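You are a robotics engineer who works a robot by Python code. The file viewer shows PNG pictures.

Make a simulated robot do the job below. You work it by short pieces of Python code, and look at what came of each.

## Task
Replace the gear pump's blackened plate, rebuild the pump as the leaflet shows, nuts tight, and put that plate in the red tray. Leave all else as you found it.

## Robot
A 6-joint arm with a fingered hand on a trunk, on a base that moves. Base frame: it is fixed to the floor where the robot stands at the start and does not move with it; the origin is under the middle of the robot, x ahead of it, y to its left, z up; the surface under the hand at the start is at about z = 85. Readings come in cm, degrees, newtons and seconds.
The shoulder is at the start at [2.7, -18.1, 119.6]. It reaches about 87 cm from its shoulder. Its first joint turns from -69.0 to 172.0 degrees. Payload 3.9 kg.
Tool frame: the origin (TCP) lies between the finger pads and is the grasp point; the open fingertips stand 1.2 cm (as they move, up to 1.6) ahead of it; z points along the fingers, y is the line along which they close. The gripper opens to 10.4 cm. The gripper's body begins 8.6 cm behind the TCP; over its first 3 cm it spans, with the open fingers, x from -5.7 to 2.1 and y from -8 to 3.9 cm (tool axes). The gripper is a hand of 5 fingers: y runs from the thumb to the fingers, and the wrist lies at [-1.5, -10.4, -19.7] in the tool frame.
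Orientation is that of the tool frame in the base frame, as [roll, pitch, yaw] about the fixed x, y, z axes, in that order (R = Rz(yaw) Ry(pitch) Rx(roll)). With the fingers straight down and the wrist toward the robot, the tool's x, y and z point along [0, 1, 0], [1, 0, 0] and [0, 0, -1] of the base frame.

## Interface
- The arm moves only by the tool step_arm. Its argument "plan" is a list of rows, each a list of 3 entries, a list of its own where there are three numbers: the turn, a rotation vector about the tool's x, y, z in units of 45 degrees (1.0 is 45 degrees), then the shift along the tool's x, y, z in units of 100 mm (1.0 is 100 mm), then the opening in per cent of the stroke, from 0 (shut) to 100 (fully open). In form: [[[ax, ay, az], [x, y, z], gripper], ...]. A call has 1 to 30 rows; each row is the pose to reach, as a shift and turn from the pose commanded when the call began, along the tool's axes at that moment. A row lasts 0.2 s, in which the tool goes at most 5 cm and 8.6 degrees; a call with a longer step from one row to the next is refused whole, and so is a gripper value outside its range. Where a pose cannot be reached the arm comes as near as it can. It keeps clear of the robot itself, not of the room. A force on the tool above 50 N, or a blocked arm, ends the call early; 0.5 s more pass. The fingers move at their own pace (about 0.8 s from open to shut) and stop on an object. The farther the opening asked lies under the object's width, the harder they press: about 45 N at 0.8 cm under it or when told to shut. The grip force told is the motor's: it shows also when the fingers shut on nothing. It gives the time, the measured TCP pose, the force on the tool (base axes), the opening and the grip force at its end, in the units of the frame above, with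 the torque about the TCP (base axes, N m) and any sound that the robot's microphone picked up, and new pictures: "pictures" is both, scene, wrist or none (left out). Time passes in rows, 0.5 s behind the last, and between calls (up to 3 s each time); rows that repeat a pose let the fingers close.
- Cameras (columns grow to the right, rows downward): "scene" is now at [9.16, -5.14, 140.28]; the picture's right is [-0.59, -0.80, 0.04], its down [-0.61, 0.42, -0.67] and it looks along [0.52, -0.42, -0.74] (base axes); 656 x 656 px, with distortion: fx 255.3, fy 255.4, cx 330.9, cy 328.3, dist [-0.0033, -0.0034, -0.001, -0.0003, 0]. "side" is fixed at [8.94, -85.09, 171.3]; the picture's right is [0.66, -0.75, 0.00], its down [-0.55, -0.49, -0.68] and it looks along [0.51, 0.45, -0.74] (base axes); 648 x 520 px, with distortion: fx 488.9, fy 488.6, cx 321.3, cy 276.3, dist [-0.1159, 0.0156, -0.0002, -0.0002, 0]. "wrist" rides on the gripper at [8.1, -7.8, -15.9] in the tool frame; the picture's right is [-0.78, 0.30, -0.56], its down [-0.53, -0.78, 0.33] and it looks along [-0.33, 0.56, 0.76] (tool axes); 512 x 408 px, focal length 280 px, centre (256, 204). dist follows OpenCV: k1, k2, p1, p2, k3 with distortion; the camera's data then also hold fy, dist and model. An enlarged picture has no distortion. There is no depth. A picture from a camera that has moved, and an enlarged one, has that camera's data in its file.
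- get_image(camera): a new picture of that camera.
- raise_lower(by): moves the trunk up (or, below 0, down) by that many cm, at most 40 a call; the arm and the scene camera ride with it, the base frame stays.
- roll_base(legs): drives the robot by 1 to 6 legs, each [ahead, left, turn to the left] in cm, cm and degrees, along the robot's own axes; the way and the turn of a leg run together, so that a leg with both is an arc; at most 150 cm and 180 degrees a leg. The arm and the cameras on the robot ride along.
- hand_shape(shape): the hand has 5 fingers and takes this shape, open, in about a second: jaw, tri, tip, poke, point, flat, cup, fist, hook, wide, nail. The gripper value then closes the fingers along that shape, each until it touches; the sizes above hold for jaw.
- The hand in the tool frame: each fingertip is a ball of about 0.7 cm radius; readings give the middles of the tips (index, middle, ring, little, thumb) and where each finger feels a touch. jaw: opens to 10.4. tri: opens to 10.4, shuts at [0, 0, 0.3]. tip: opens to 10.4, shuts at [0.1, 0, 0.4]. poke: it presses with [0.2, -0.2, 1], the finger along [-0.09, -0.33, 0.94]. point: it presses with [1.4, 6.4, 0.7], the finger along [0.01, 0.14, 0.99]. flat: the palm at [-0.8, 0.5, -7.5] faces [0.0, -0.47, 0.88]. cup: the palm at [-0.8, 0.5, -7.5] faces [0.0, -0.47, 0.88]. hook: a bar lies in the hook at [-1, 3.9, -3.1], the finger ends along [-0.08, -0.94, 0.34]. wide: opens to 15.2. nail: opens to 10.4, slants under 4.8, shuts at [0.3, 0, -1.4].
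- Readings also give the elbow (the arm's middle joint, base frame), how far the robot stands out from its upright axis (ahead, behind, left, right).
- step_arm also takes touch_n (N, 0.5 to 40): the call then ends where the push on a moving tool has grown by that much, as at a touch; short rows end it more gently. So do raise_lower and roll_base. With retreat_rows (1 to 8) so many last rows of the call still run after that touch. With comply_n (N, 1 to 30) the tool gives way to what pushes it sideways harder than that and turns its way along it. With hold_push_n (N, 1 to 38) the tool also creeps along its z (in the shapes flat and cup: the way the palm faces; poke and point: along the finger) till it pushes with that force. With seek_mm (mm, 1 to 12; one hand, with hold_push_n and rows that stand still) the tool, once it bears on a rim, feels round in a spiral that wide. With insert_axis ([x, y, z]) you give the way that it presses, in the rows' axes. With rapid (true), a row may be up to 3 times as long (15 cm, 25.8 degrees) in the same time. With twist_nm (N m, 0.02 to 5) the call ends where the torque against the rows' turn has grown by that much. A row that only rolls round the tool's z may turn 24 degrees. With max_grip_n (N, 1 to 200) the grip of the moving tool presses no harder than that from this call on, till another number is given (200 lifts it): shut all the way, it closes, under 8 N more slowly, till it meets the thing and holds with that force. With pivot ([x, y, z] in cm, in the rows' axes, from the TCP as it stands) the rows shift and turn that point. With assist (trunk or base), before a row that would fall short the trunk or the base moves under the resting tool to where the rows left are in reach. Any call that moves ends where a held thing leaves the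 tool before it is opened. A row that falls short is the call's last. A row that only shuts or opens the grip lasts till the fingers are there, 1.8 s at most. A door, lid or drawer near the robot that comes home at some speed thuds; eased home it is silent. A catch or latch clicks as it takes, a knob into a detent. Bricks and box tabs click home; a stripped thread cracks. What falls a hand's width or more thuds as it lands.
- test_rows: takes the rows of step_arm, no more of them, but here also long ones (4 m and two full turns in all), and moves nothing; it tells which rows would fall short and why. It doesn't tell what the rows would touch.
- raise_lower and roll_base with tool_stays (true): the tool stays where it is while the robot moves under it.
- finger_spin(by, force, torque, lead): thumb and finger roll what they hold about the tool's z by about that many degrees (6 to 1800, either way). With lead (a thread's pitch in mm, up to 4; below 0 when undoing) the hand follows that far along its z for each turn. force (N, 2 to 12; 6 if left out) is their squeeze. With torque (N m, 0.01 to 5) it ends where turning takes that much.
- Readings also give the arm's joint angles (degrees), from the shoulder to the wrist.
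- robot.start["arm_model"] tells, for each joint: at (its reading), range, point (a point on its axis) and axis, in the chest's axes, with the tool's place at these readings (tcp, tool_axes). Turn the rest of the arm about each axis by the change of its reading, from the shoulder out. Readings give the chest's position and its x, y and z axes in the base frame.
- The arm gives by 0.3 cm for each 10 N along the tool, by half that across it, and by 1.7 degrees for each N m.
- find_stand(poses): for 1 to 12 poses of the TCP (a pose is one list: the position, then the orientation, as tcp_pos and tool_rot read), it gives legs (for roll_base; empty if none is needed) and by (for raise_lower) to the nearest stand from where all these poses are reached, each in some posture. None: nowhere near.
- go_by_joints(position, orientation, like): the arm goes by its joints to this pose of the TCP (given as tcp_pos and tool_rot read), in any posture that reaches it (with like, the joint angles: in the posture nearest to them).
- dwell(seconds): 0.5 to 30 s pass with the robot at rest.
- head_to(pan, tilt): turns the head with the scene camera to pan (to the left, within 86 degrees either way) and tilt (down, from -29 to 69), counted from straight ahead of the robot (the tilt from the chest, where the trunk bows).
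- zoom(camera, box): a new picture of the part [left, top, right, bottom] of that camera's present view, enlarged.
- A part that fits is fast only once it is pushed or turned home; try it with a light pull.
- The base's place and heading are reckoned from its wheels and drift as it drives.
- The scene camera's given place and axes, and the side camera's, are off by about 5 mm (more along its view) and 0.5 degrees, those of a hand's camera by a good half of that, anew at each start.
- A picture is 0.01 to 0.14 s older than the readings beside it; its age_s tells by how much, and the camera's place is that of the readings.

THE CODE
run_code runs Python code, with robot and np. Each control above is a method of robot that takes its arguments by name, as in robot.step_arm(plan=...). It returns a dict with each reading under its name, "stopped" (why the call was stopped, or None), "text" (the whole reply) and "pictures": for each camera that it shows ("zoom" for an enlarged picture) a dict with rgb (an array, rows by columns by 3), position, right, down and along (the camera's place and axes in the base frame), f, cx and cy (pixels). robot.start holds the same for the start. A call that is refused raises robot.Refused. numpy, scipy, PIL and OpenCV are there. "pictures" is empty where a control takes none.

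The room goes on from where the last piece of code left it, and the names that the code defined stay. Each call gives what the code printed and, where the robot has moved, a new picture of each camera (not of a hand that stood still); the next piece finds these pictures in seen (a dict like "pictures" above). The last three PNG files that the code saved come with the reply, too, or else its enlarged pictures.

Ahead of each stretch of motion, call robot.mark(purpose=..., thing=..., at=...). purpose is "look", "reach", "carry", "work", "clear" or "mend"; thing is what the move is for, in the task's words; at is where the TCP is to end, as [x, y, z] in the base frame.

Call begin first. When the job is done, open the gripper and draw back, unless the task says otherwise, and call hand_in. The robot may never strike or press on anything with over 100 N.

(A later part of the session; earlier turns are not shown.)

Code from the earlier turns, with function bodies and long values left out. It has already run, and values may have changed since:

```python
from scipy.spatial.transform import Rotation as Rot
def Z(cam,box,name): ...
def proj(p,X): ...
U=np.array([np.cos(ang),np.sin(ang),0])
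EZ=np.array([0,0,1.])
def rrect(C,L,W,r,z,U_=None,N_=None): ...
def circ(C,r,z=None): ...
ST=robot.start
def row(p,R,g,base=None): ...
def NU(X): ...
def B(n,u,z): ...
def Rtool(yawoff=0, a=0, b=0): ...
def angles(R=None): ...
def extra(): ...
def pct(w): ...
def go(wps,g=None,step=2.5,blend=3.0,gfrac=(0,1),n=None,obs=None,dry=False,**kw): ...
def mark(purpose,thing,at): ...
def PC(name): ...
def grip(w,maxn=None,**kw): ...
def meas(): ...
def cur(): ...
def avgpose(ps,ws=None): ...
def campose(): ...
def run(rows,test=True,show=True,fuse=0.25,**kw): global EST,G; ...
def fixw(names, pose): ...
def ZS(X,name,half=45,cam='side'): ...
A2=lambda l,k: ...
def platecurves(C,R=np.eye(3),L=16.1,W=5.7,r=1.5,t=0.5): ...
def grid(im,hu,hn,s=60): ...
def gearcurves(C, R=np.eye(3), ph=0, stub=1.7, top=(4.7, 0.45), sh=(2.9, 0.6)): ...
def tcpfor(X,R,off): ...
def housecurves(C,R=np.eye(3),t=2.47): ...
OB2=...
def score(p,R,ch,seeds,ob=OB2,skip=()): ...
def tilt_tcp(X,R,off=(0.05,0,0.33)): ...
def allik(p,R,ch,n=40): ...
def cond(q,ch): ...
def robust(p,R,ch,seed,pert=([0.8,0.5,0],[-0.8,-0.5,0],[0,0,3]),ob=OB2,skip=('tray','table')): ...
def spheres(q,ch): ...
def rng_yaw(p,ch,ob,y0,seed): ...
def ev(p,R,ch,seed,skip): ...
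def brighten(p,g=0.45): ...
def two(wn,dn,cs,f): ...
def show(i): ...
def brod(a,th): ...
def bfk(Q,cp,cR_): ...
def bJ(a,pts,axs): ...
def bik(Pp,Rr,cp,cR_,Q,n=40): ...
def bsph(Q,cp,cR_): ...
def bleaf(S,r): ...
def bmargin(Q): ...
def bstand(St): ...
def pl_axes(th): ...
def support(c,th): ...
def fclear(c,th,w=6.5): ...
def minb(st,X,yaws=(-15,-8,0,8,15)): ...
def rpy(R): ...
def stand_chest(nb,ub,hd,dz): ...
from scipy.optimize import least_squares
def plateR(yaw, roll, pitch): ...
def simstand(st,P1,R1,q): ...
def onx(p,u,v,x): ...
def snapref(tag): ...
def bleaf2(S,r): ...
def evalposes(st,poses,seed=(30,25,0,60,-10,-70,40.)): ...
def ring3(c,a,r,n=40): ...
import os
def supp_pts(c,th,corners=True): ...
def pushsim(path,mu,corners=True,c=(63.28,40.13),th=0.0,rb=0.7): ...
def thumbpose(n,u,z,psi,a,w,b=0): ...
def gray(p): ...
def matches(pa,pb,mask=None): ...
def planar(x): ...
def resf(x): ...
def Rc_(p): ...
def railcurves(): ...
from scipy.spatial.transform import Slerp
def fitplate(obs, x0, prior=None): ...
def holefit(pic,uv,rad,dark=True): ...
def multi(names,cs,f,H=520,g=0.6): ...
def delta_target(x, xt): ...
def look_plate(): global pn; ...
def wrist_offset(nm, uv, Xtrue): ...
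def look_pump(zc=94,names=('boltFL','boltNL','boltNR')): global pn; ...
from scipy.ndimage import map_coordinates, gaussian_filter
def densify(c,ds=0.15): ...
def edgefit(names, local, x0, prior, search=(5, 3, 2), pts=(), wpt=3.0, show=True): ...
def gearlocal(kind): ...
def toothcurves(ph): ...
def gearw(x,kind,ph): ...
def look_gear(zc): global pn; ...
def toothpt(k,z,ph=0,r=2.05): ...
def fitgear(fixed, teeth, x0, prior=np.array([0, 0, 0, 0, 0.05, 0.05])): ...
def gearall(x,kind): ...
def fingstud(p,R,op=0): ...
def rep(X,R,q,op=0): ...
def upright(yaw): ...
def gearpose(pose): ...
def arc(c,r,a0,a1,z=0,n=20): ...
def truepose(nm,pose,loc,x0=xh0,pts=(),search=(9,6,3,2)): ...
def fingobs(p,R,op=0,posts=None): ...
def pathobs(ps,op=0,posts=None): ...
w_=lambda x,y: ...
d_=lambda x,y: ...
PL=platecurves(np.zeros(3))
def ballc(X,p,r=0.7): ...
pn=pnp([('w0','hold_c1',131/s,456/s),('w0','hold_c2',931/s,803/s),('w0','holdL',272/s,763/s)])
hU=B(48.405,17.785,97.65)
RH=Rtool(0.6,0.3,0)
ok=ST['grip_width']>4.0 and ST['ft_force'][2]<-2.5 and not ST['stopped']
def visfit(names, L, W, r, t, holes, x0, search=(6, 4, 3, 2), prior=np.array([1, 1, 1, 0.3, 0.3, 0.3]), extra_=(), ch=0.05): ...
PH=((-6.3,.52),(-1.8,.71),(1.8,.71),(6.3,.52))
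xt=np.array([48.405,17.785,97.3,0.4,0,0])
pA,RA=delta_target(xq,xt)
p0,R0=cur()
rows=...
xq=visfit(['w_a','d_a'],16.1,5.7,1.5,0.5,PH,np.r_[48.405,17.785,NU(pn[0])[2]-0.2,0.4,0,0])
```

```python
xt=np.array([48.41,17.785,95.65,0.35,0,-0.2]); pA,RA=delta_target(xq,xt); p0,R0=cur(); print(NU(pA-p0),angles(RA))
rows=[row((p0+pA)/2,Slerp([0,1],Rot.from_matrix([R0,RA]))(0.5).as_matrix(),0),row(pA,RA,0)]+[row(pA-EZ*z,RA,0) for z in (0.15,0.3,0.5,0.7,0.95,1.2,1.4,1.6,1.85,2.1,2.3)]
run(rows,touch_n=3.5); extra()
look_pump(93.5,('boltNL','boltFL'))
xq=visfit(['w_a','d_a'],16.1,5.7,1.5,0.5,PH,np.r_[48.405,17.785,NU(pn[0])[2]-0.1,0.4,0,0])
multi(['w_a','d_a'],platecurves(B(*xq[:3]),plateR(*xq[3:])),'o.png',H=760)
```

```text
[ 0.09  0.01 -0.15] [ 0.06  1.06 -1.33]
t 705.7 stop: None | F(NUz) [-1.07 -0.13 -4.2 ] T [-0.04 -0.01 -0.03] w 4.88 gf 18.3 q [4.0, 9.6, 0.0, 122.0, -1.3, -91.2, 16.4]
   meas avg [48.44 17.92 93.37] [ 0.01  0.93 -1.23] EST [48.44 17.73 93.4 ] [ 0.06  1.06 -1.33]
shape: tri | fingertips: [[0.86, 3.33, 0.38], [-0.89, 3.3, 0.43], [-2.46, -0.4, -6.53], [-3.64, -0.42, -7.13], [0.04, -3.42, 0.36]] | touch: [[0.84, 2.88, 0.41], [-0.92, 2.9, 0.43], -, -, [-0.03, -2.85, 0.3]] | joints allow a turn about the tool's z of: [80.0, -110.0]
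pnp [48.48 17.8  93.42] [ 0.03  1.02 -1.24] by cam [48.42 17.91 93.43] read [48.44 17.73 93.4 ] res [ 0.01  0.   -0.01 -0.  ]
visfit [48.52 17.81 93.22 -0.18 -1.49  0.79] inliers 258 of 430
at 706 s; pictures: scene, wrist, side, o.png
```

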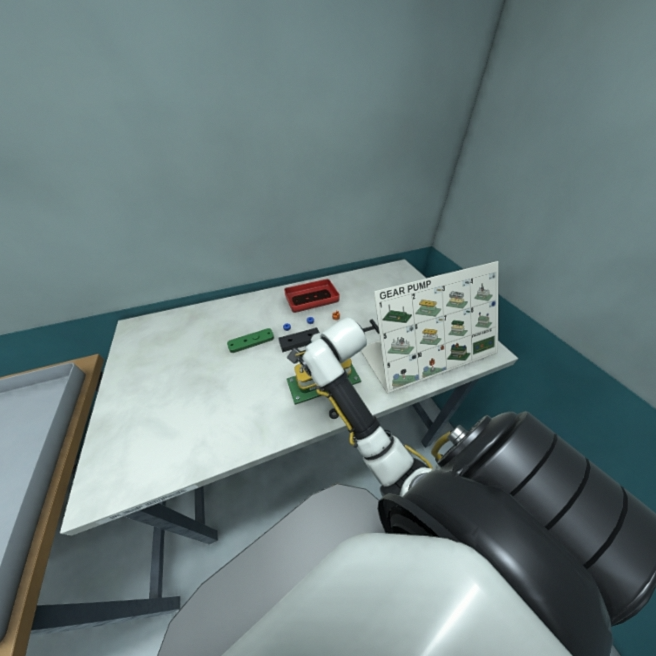

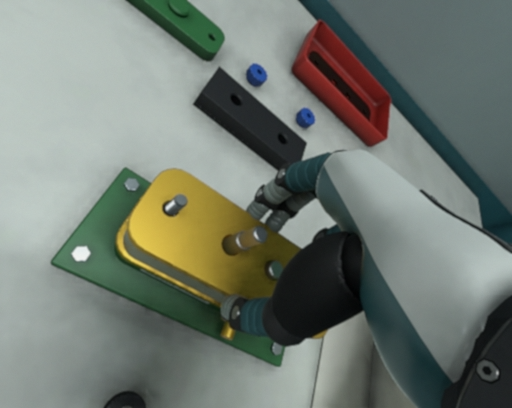

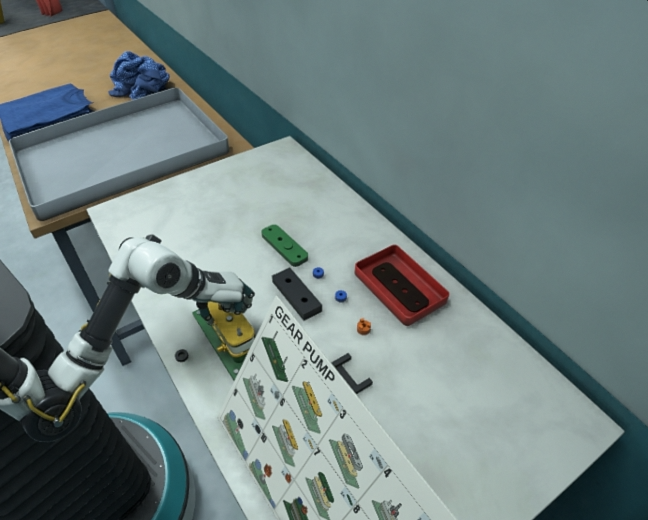

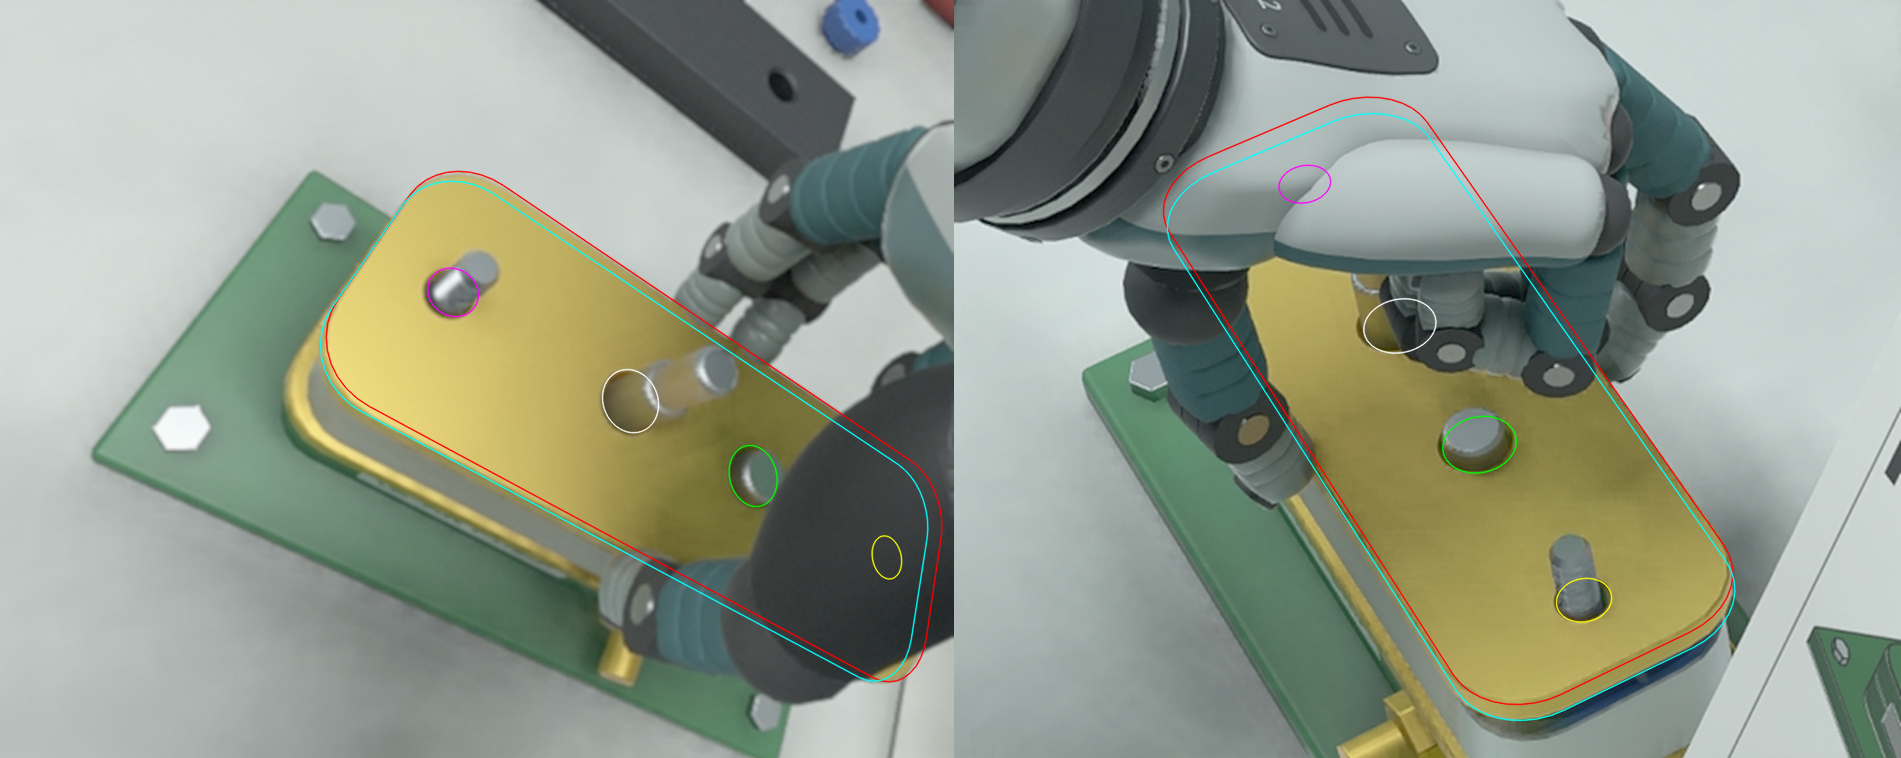

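```python
p0,R0=cur(); R1=Rtool(0.2,0.8,-0.6)
run([row(p0+B(-0.04*min(1,z*2),0,-z),R1,0) for z in (0.2,0.45,0.65,0.8,0.95,1.1,1.25)],touch_n=5); extra()
look_pump(92.5,('boltNL','boltFL'))
xq=visfit(['w_a','d_a'],16.1,5.7,1.5,0.5,PH,np.r_[48.405,17.785,92.42,0.4,0,0])
multi(['w_a','d_a'],platecurves(B(*xq[:3]),plateR(*xq[3:])),'o.png',H=600)
ZS(B(72.5,0,86),'d1',42); ZS(B(72.5,0,86),'s1',28,'scene')
CH=((-6.3,.52),(-1.8,.71),(6.3,.52)); BOSS=[circ(B(0,1.8,0.38),1.1)]
def covercurves(x):
    base=[rrect([0,0,0],15.4,5.0,1.3,0),rrect([0,0,0],15.4,5.0,1.3,-1.55)]+[circ(U*u,rr) for u,rr in CH]+BOSS
    return [B(*x[:3])+c@plateR(*x[3:]).T for c in base]
xc=visfit(['d1','s1'],15.4,5.0,1.3,1.55,CH,np.array([72.5,0,86.6,4.5,0,0]),search=(10,6,4,2),prior=np.array([1,1,5,.3,2,2]),ch=0.1)
multi(['d1','s1'],covercurves(xc),'o2.png',H=600)
```

```text
t 707.7 stop: stopped in row 7: the force on the tool changed by as much as was asked; the commanded pose now lies on the row's line, as far along as the tool got | F(NUz) [2.9  0.78 6.3 ] T [ 0.04 -0.18 -0.06] w 4.23 gf 18.4 q [3.4, 9.2, 0.0, 121.5, -2.0, -89.7, 16.4]
   meas avg [48.55 17.75 92.84] [-0.04  1.06 -0.73] EST [48.55 17.75 92.84] [-0.04  1.06 -0.73]
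shape: tri | fingertips: [[0.85, 2.85, 0.42], [-0.93, 2.94, 0.33], [-2.58, -0.41, -6.61], [-3.64, -0.42, -7.13], [-0.18, -2.73, 0.2]] | touch: [[0.9, 2.77, 0.36], [-0.88, 2.73, 0.34], -, -, [-0.54, -2.9, 0.88]] | joints allow a turn about the tool's z of: [80.0, -110.0] | stopped in row 7: the force on the tool changed by as much as was asked; the commanded pose now lies on the row's line, as far along as the tool got
pnp [48.53 17.76 92.89] [ 0.    1.05 -0.73] by cam [48.56 17.79 92.76] read [48.55 17.75 92.84] res [-0.    0.01  0.   -0.01]
visfit [48.47 17.84 92.39 -0.17  3.8   1.54] inliers 270 of 409
visfit [72.44 -0.07 86.68  4.99  2.49 -0.27] inliers 485 of 594
at 708 s; pictures: scene, wrist, side, o.png, o2.png
```

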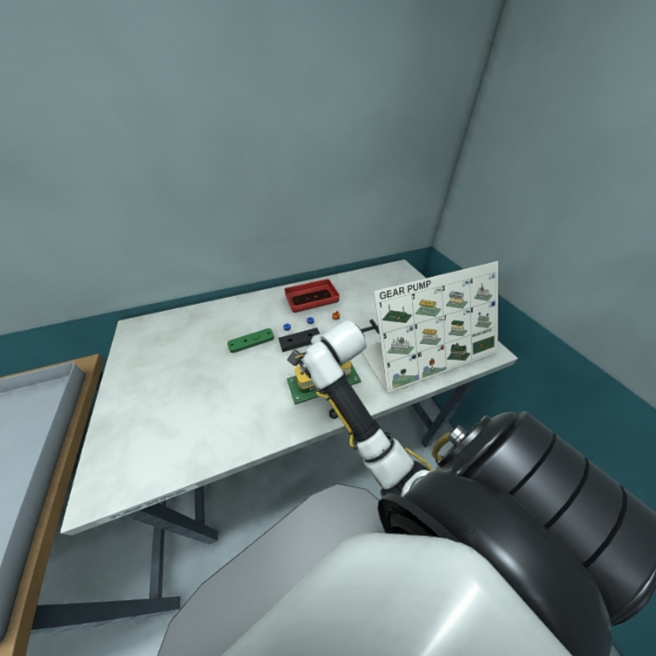

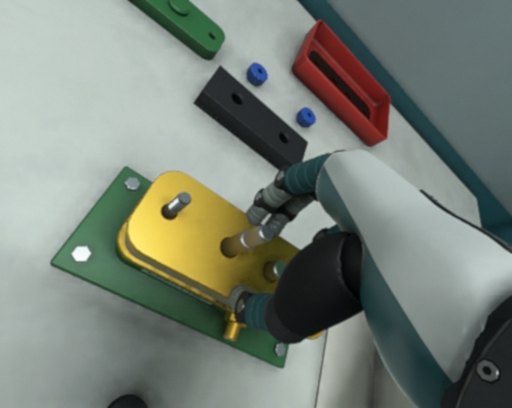

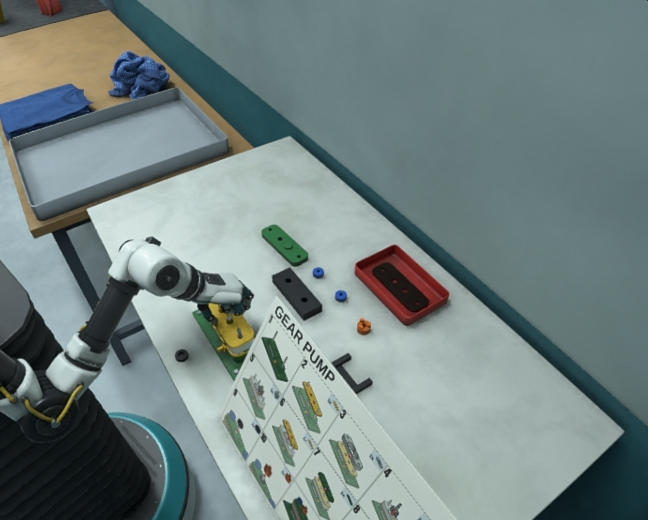

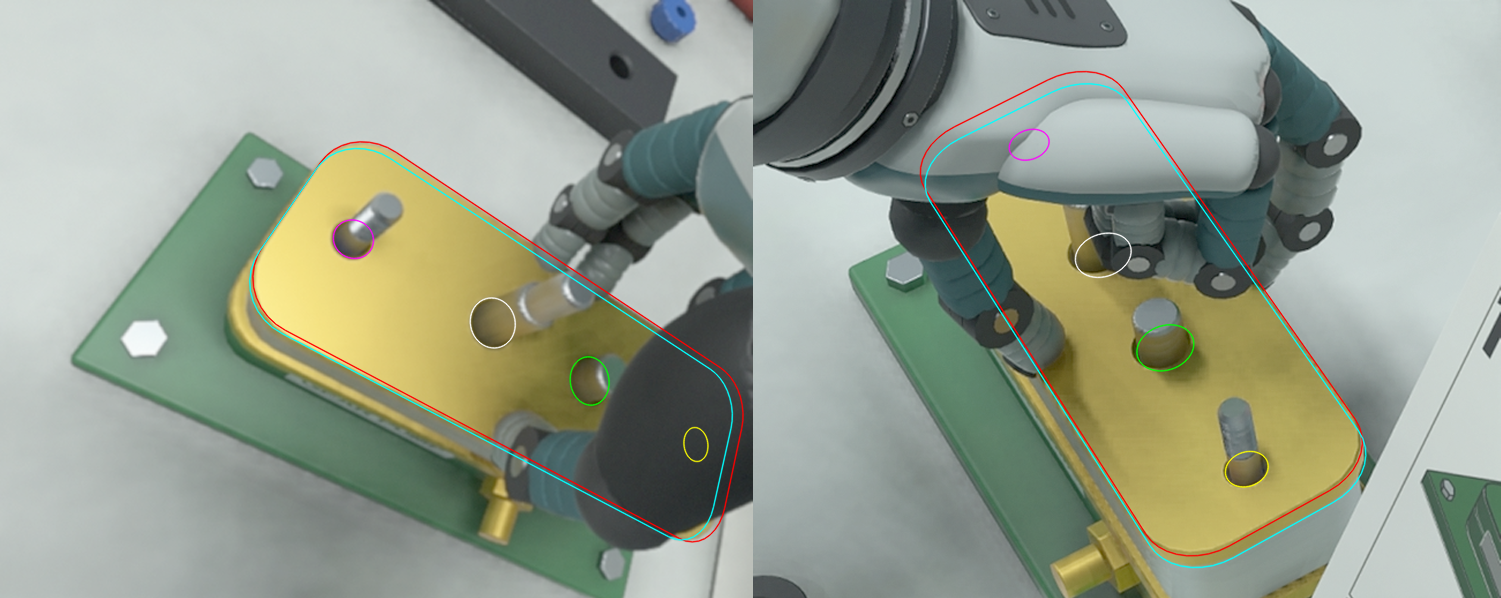

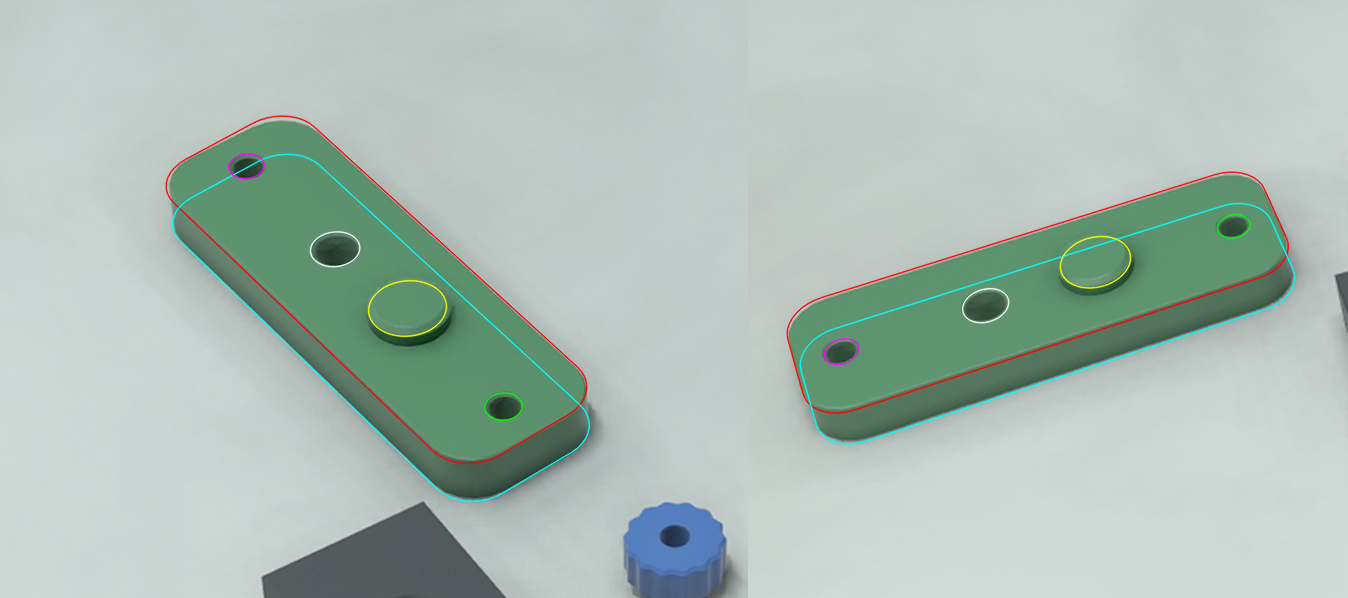

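```python
p0,R0=cur(); mark('clear','upper plate',p0+EZ*4.5); G=pct(4.3)
run([row(p0,R0,pct(4.9)),row(p0+EZ*0.1,R0,pct(5.7)),row(p0+EZ*0.4,R0,pct(6.4)),row(p0+EZ*1.3,R0,pct(6.6)),row(p0+EZ*2.8,R0,pct(6.6))]); extra()
RC=Rtool(4.9); gC=B(72.45,-0.05,86.38); p1,R1=cur()
wps=[(p0+EZ*5.8,R0),(B(56,13,99),Rtool(2)),(B(70,1.5,94),RC),(gC+EZ*3.0,RC)]
ps=go(wps,dry=True,obs=OB2,blend=2.5,n=20); pathobs(ps,1.7)
mark('reach','green cover',gC)
go(wps,obs=OB2,blend=2.5,n=20,g=pct(6.6)); extra()
Z('wrist',[90,110,370,333],'w1'); m=avgpose([meas(),campose()]); fixw(['w1'],m); ZS(B(72.5,0,86),'d1',42)
xw=visfit(['w1'],15.4,5.0,1.3,1.55,CH,np.r_[xc[:2],86.62,4.9,0,0],search=(10,6,4,2),prior=np.array([1,1,300,.3,50,50]),ch=0.1)
multi(['w1'],covercurves(xw),'o.png',H=600); print(NU(m[0]),NU(B(*xw[:3])-m[0])); os.remove('d1.png')
ZS(B(48.4,17.8,92),'d2',36)
```

```text
t 710.9 stop: None | F(NUz) [ 0.2  -1.19 -0.4 ] T [ 0.01 -0.01  0.  ] w 6.52 gf 0.0 q [5.2, 10.4, 0.0, 124.4, -0.3, -93.8, 16.4]
   meas avg [48.52 17.8  95.21] [ 0.43  0.74 -0.41] EST [48.55 17.77 95.53] [ 0.08  0.98 -0.65]
shape: tri | fingertips: [[0.88, 4.04, 0.45], [-0.94, 3.93, 0.45], [-2.56, -0.69, -5.54], [-3.71, -0.79, -6.24], [0.07, -4.11, 0.24]] | joints allow a turn about the tool's z of: [80.0, -110.0]
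check: margin 14.7 max dq 7.8 {'leaf': (9.9, 'palm'), 'stud': (6.1, 'palm'), 'gear': (5.5, 'palm'), 'table': (8.2, 'palm'), 'tray': (14.4, 'palm'), 'col': (0.0, 'upper')} q end [ 54.  -6.   0.  34. -15. -52.  20.]
every row is in reach
{'studL': (np.float64(3.99), 6), 'studR': (np.float64(5.28), 0), 'shaft': (np.float64(1.09), 5)}
check: margin 14.7 max dq 7.8 {'leaf': (9.9, 'palm'), 'stud': (6.1, 'palm'), 'gear': (5.5, 'palm'), 'table': (8.2, 'palm'), 'tray': (14.4, 'palm'), 'col': (0.0, 'upper')} q end [ 54.  -6.   0.  34. -15. -52.  20.]
t 715.9 stop: None | F(NUz) [-0.05  0.22 -0.6 ] T [ 0.01  0.01 -0.01] w 6.52 gf 0.0 q [51.5, -6.5, 0.0, 37.9, -15.2, -53.3, 18.5]
   meas avg [72.23 -0.19 89.11] [ 5.22 -0.13  0.04] EST [72.39 -0.09 89.31] [ 4.98 -0.03  0.01]
shape: tri | fingertips: [[0.88, 4.04, 0.45], [-0.94, 3.93, 0.45], [-2.56, -0.69, -5.54], [-3.71, -0.79, -6.24], [0.07, -4.11, 0.24]] | joints allow a turn about the tool's z of: [30.0, -40.0]
visfit [72.47  0.02 86.74  4.73 -0.   -0.  ] inliers 178 of 214
[72.23 -0.19 89.11] [ 0.24  0.21 -2.37]
at 716 s; pictures: scene, wrist, side, o.png, d2.png
```

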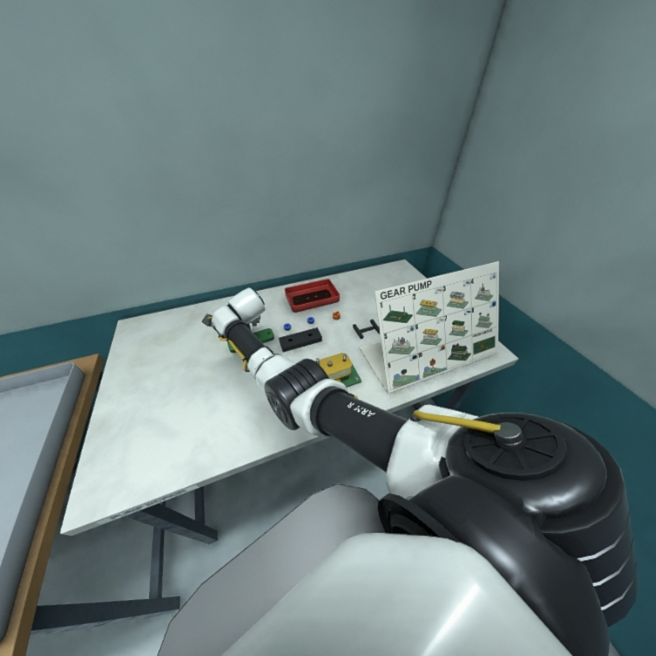

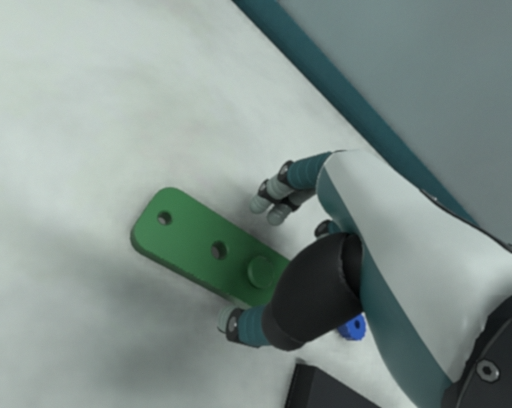

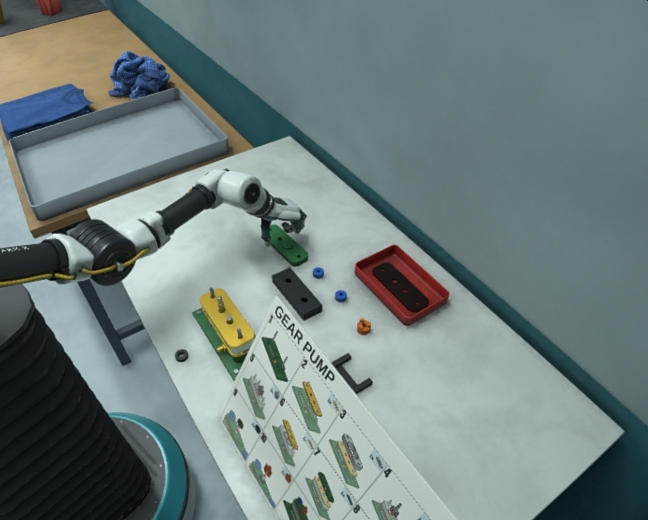

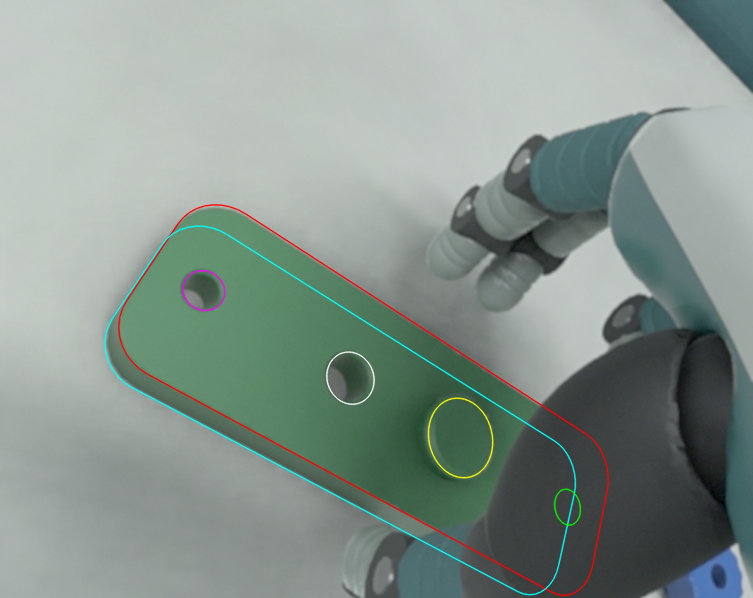

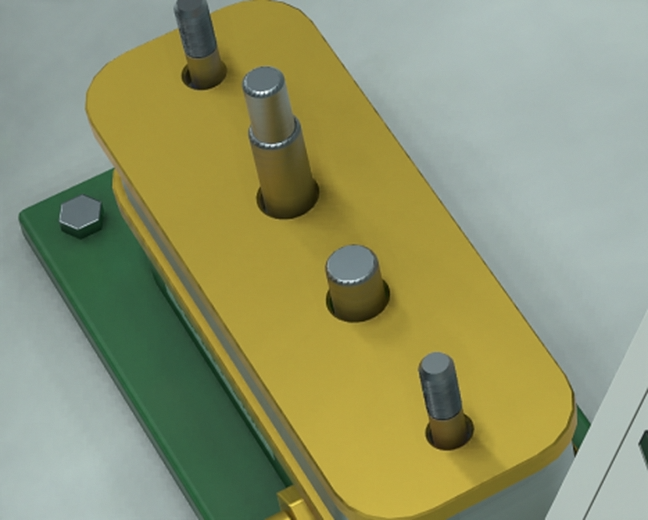

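```python
EST=m; p0,R0=cur(); RC=Rtool(4.8); gC=p0+B(0.25,0.22,-2.62)
mark('reach','green cover',gC)
go([(gC*[1,1,0]+[0,0,88.0],RC),(gC,RC)],g=pct(6.2),n=7,touch_n=3,obs=OB2,blend=0.8); extra()
if not ST['stopped']: grip(0,19); extra()
Z('wrist',[90,110,370,333],'w1'); ZS(B(72.5,0,86),'d1',42)
```

```text
check: margin 16.8 max dq 2.9 {'leaf': (26.0, 'elbow'), 'stud': (12.5, 'fore'), 'gear': (4.9, 'palm'), 'table': (5.3, 'palm'), 'tray': (13.3, 'palm'), 'col': (8.5, 'upper')} q end [ 55.  -6.   0.  25. -17. -44.  22.]
t 717.8 stop: None | F(NUz) [0.71 0.33 0.  ] T [-0.02 -0.01  0.01] w 6.25 gf 0.0 q [53.9, -5.9, 0.0, 27.9, -16.4, -46.1, 21.4]
   meas avg [72.6   0.16 86.51] [ 4.73 -0.06 -0.05] EST [72.51  0.06 86.5 ] [ 4.78 -0.02 -0.01]
shape: tri | fingertips: [[0.93, 3.87, 0.39], [-0.91, 3.78, 0.31], [-2.56, -0.69, -5.54], [-3.71, -0.79, -6.24], [0.07, -3.8, 0.25]] | joints allow a turn about the tool's z of: [20.0, -30.0]
t 719.4 stop: None | F(NUz) [ 0.34 -0.3   0.2 ] T [ 0.03 -0.06 -0.01] w 4.28 gf 18.9 q [53.9, -5.9, 0.0, 28.0, -16.4, -46.1, 21.4]
   meas avg [72.56  0.13 86.48] [ 4.74 -0.07 -0.07] EST [72.51  0.06 86.5 ] [ 4.78 -0.02 -0.01]
mean force: [0.31, 0.17, -0.05] | shape: tri | fingertips: [[0.86, 2.89, 0.46], [-0.9, 2.9, 0.42], [-2.48, -0.64, -6.1], [-3.56, -0.79, -6.7], [-0.09, -3.0, 0.24]] | touch: [[0.96, 2.45, 0.36], [-0.83, 2.44, 0.37], -, -, [-0.03, -2.51, 0.32]] | joints allow a turn about the tool's z of: [20.0, -30.0]
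at 719 s; pictures: scene, wrist, side, w1.png, d1.png
```

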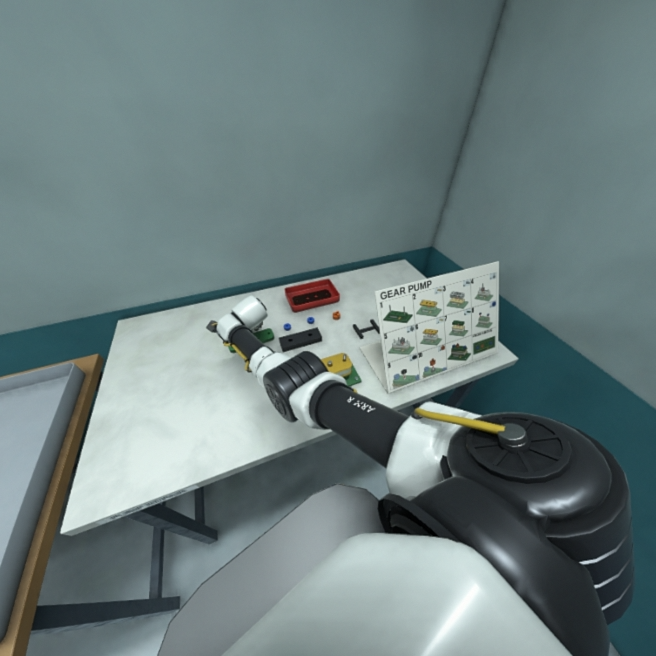

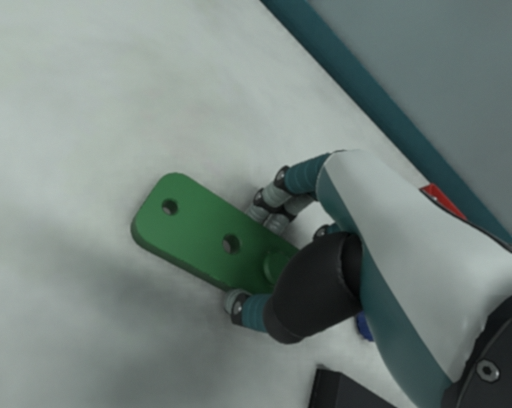

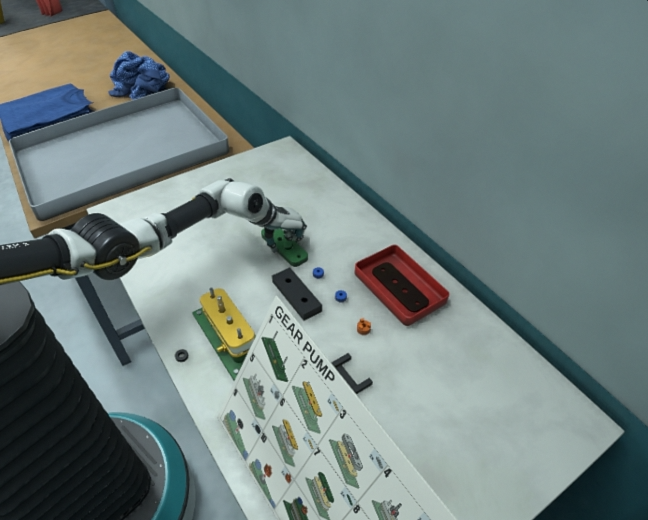

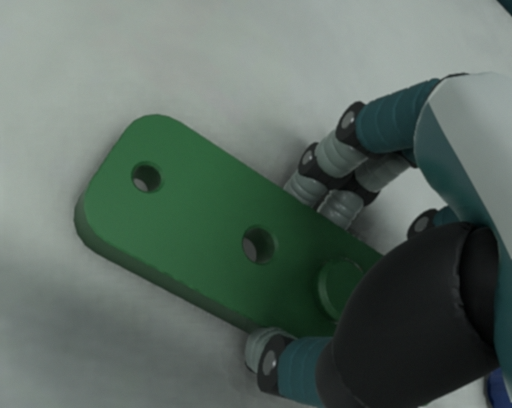

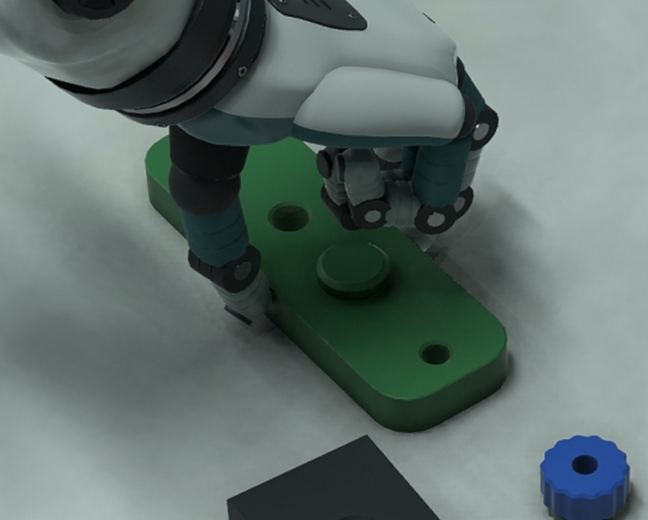

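```python
p0,R0=cur(); hC=B(48.405,17.785,98.6); RH=Rtool(0.4)
mark('carry','green cover',B(48.405,17.785,93.9))
run([row(p0+EZ*z,R0,0) for z in (0.15,0.5,1.0,1.6)]); extra()
ok=ST['grip_width']>3.7 and ST['ft_force'][2]<-1.5 and not ST['stopped']
if ok:
    go([(p0+B(-1.5,0.5,6.5),R0),(B(62,10,99.6),Rtool(2.5)),(B(51,17.3,100.0),RH),(hC,RH)],n=25,obs=OB2,blend=3); extra()
    look_pump(97,('boltNL','boltFL'))
    x0=np.r_[NU(pn[0])+[0,0,0.15],0.4,0,0]
    xq=visfit(['w_a','d_a'],15.4,5.0,1.3,1.55,CH,x0,search=(8,5,3,2),ch=0.1)
    multi(['w_a','d_a'],covercurves(xq),'o.png',H=760)
```

```text
t 720.7 stop: None | F(NUz) [-0.44  1.46 -3.7 ] T [ 0.01 -0.    0.  ] w 4.23 gf 19.0 q [52.4, -6.2, 0.0, 34.1, -15.6, -50.7, 19.8]
   meas avg [72.56  0.1  88.18] [ 4.73 -0.1  -0.1 ] EST [72.51  0.06 88.1 ] [ 4.78 -0.02 -0.01]
shape: tri | fingertips: [[0.86, 2.89, 0.46], [-0.9, 2.9, 0.42], [-2.62, -0.53, -6.5], [-3.72, -0.47, -7.05], [0.06, -3.09, 0.35]] | touch: [[0.9, 2.49, 0.38], [-0.94, 2.47, 0.42], -, -, [0.13, -2.51, 0.26]] | joints allow a turn about the tool's z of: [20.0, -30.0]
check: margin 14.5 max dq 6.4 {'leaf': (9.9, 'palm'), 'stud': (8.6, 'palm'), 'gear': (5.8, 'palm'), 'table': (7.1, 'palm'), 'tray': (13.9, 'palm'), 'col': (0.9, 'upper')} q end [  8.  13.   0. 128.   3. -99.  18.]
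t 726.6 stop: None | F(NUz) [ 0.56  0.16 -3.1 ] T [-0.01  0.03 -0.02] w 4.15 gf 19.3 q [8.4, 11.6, 0.0, 128.0, 1.4, -100.0, 17.0]
   meas avg [48.3  17.82 98.66] [ 0.5   0.25 -0.04] EST [48.4  17.79 98.6 ] [ 0.4 -0.  -0. ]
shape: tri | fingertips: [[0.86, 2.89, 0.46], [-0.9, 2.9, 0.42], [-2.62, -0.53, -6.5], [-3.72, -0.47, -7.05], [-0.07, -3.0, 0.31]] | touch: [[0.91, 2.52, 0.47], [-0.91, 2.55, 0.42], -, -, [0.04, -2.43, 0.35]] | joints allow a turn about the tool's z of: [70.0, -110.0]
pnp [48.34 17.78 98.64] [ 0.53  0.22 -0.07] by cam [48.32 17.93 98.66] read [48.4  17.79 98.6 ] res [ 0.   -0.   -0.01 -0.  ]
visfit [48.22 17.71 98.82  1.34  0.79 -0.4 ] inliers 233 of 365
at 727 s; pictures: scene, wrist, side, o.png
```

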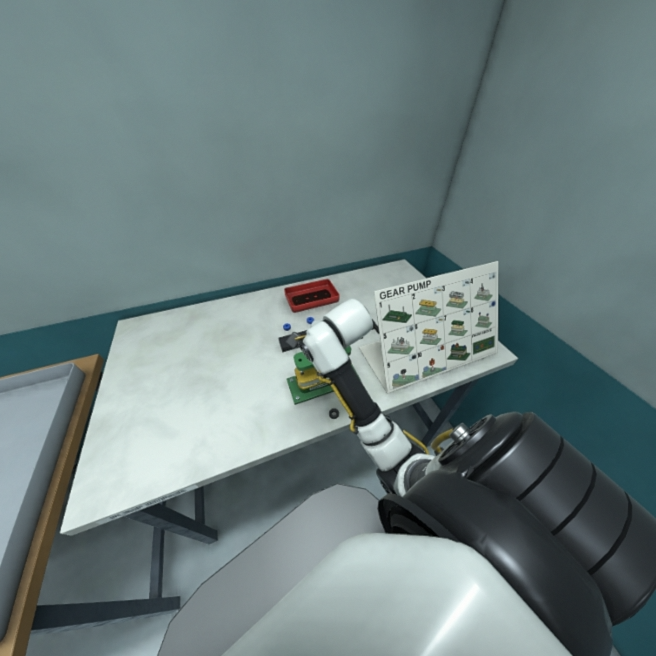

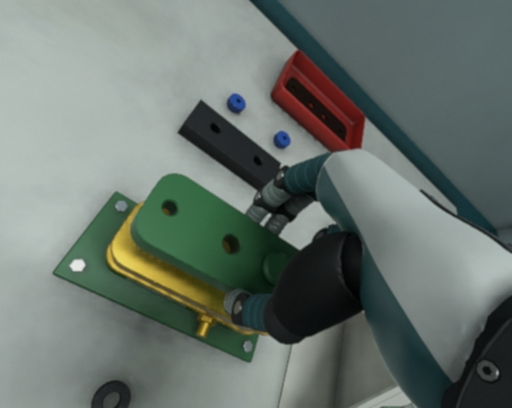

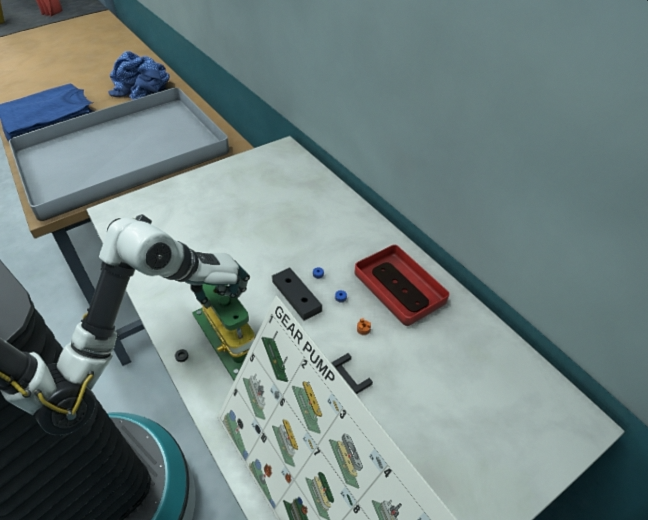

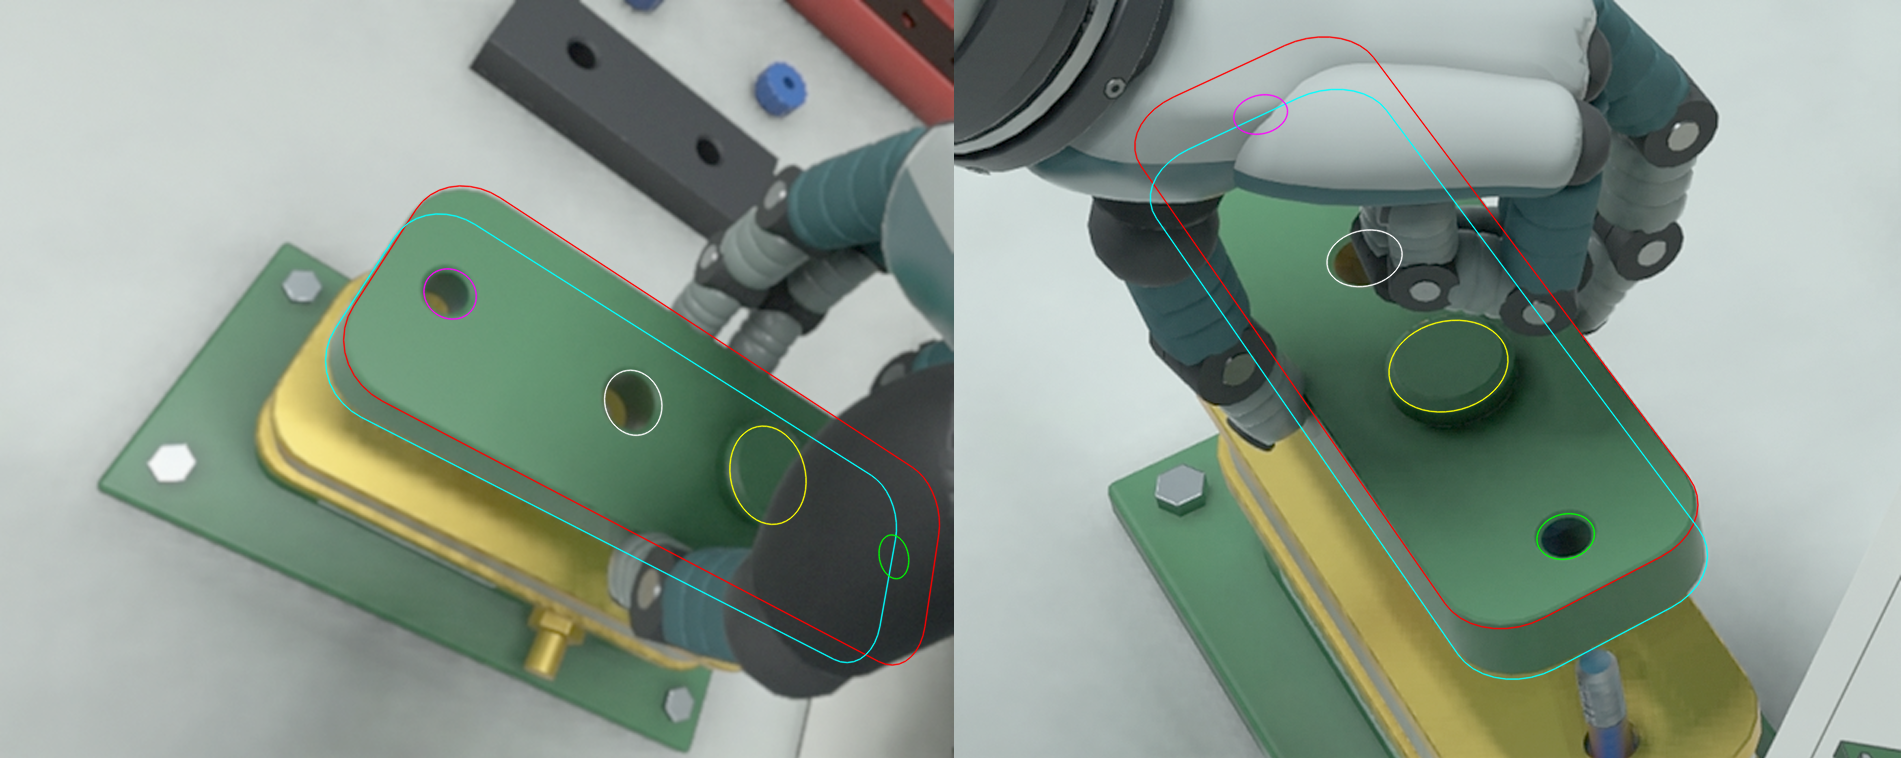

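```python
xt=np.array([48.39,17.785,98.6,0.5,0.3,0]); pA,RA=delta_target(xq,xt); p0,R0=cur(); print(NU(pA-p0),angles(RA))
rows=[row((p0+pA)/2,Slerp([0,1],Rot.from_matrix([R0,RA]))(0.5).as_matrix(),0),row(pA,RA,0)]+[row(pA-EZ*z,RA,0) for z in (0.25,0.6,1.0,1.4,1.7,1.85)]
run(rows,touch_n=2.5); extra()
look_pump(95.5,('boltNL','boltFL'))
xq=visfit(['w_a','d_a'],15.4,5.0,1.3,1.55,CH,np.r_[48.405,17.785,NU(pn[0])[2]+0.15,0.4,0,0],ch=0.1)
multi(['w_a','d_a'],covercurves(xq),'o.png',H=760)
```

```text
[ 0.17  0.08 -0.22] [-0.44  0.41 -0.48]
t 728.6 stop: None | F(NUz) [ 0.88  0.18 -2.4 ] T [-0.02 -0.   -0.05] w 4.11 gf 19.0 q [6.8, 10.2, 0.0, 125.6, -0.7, -96.6, 16.8]
   meas avg [48.53 17.78 96.7 ] [-0.37  0.68 -0.25] EST [48.56 17.84 96.58] [-0.42  0.48 -0.42]
shape: tri | fingertips: [[0.86, 2.89, 0.46], [-0.9, 2.9, 0.42], [-2.62, -0.53, -6.5], [-3.72, -0.47, -7.05], [-0.07, -3.0, 0.31]] | touch: [[0.83, 2.49, 0.32], [-0.92, 2.49, 0.36], -, -, [-0.03, -2.49, 0.34]] | joints allow a turn about the tool's z of: [80.0, -110.0]
pnp [48.5  17.74 96.67] [-0.36  0.7  -0.21] by cam [48.5  17.88 96.68] read [48.56 17.84 96.58] res [ 0. -0. -0. -0.]
visfit [48.4  17.66 96.87  0.13 -1.16  0.52] inliers 230 of 356
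at 729 s; pictures: scene, wrist, side, o.png
```

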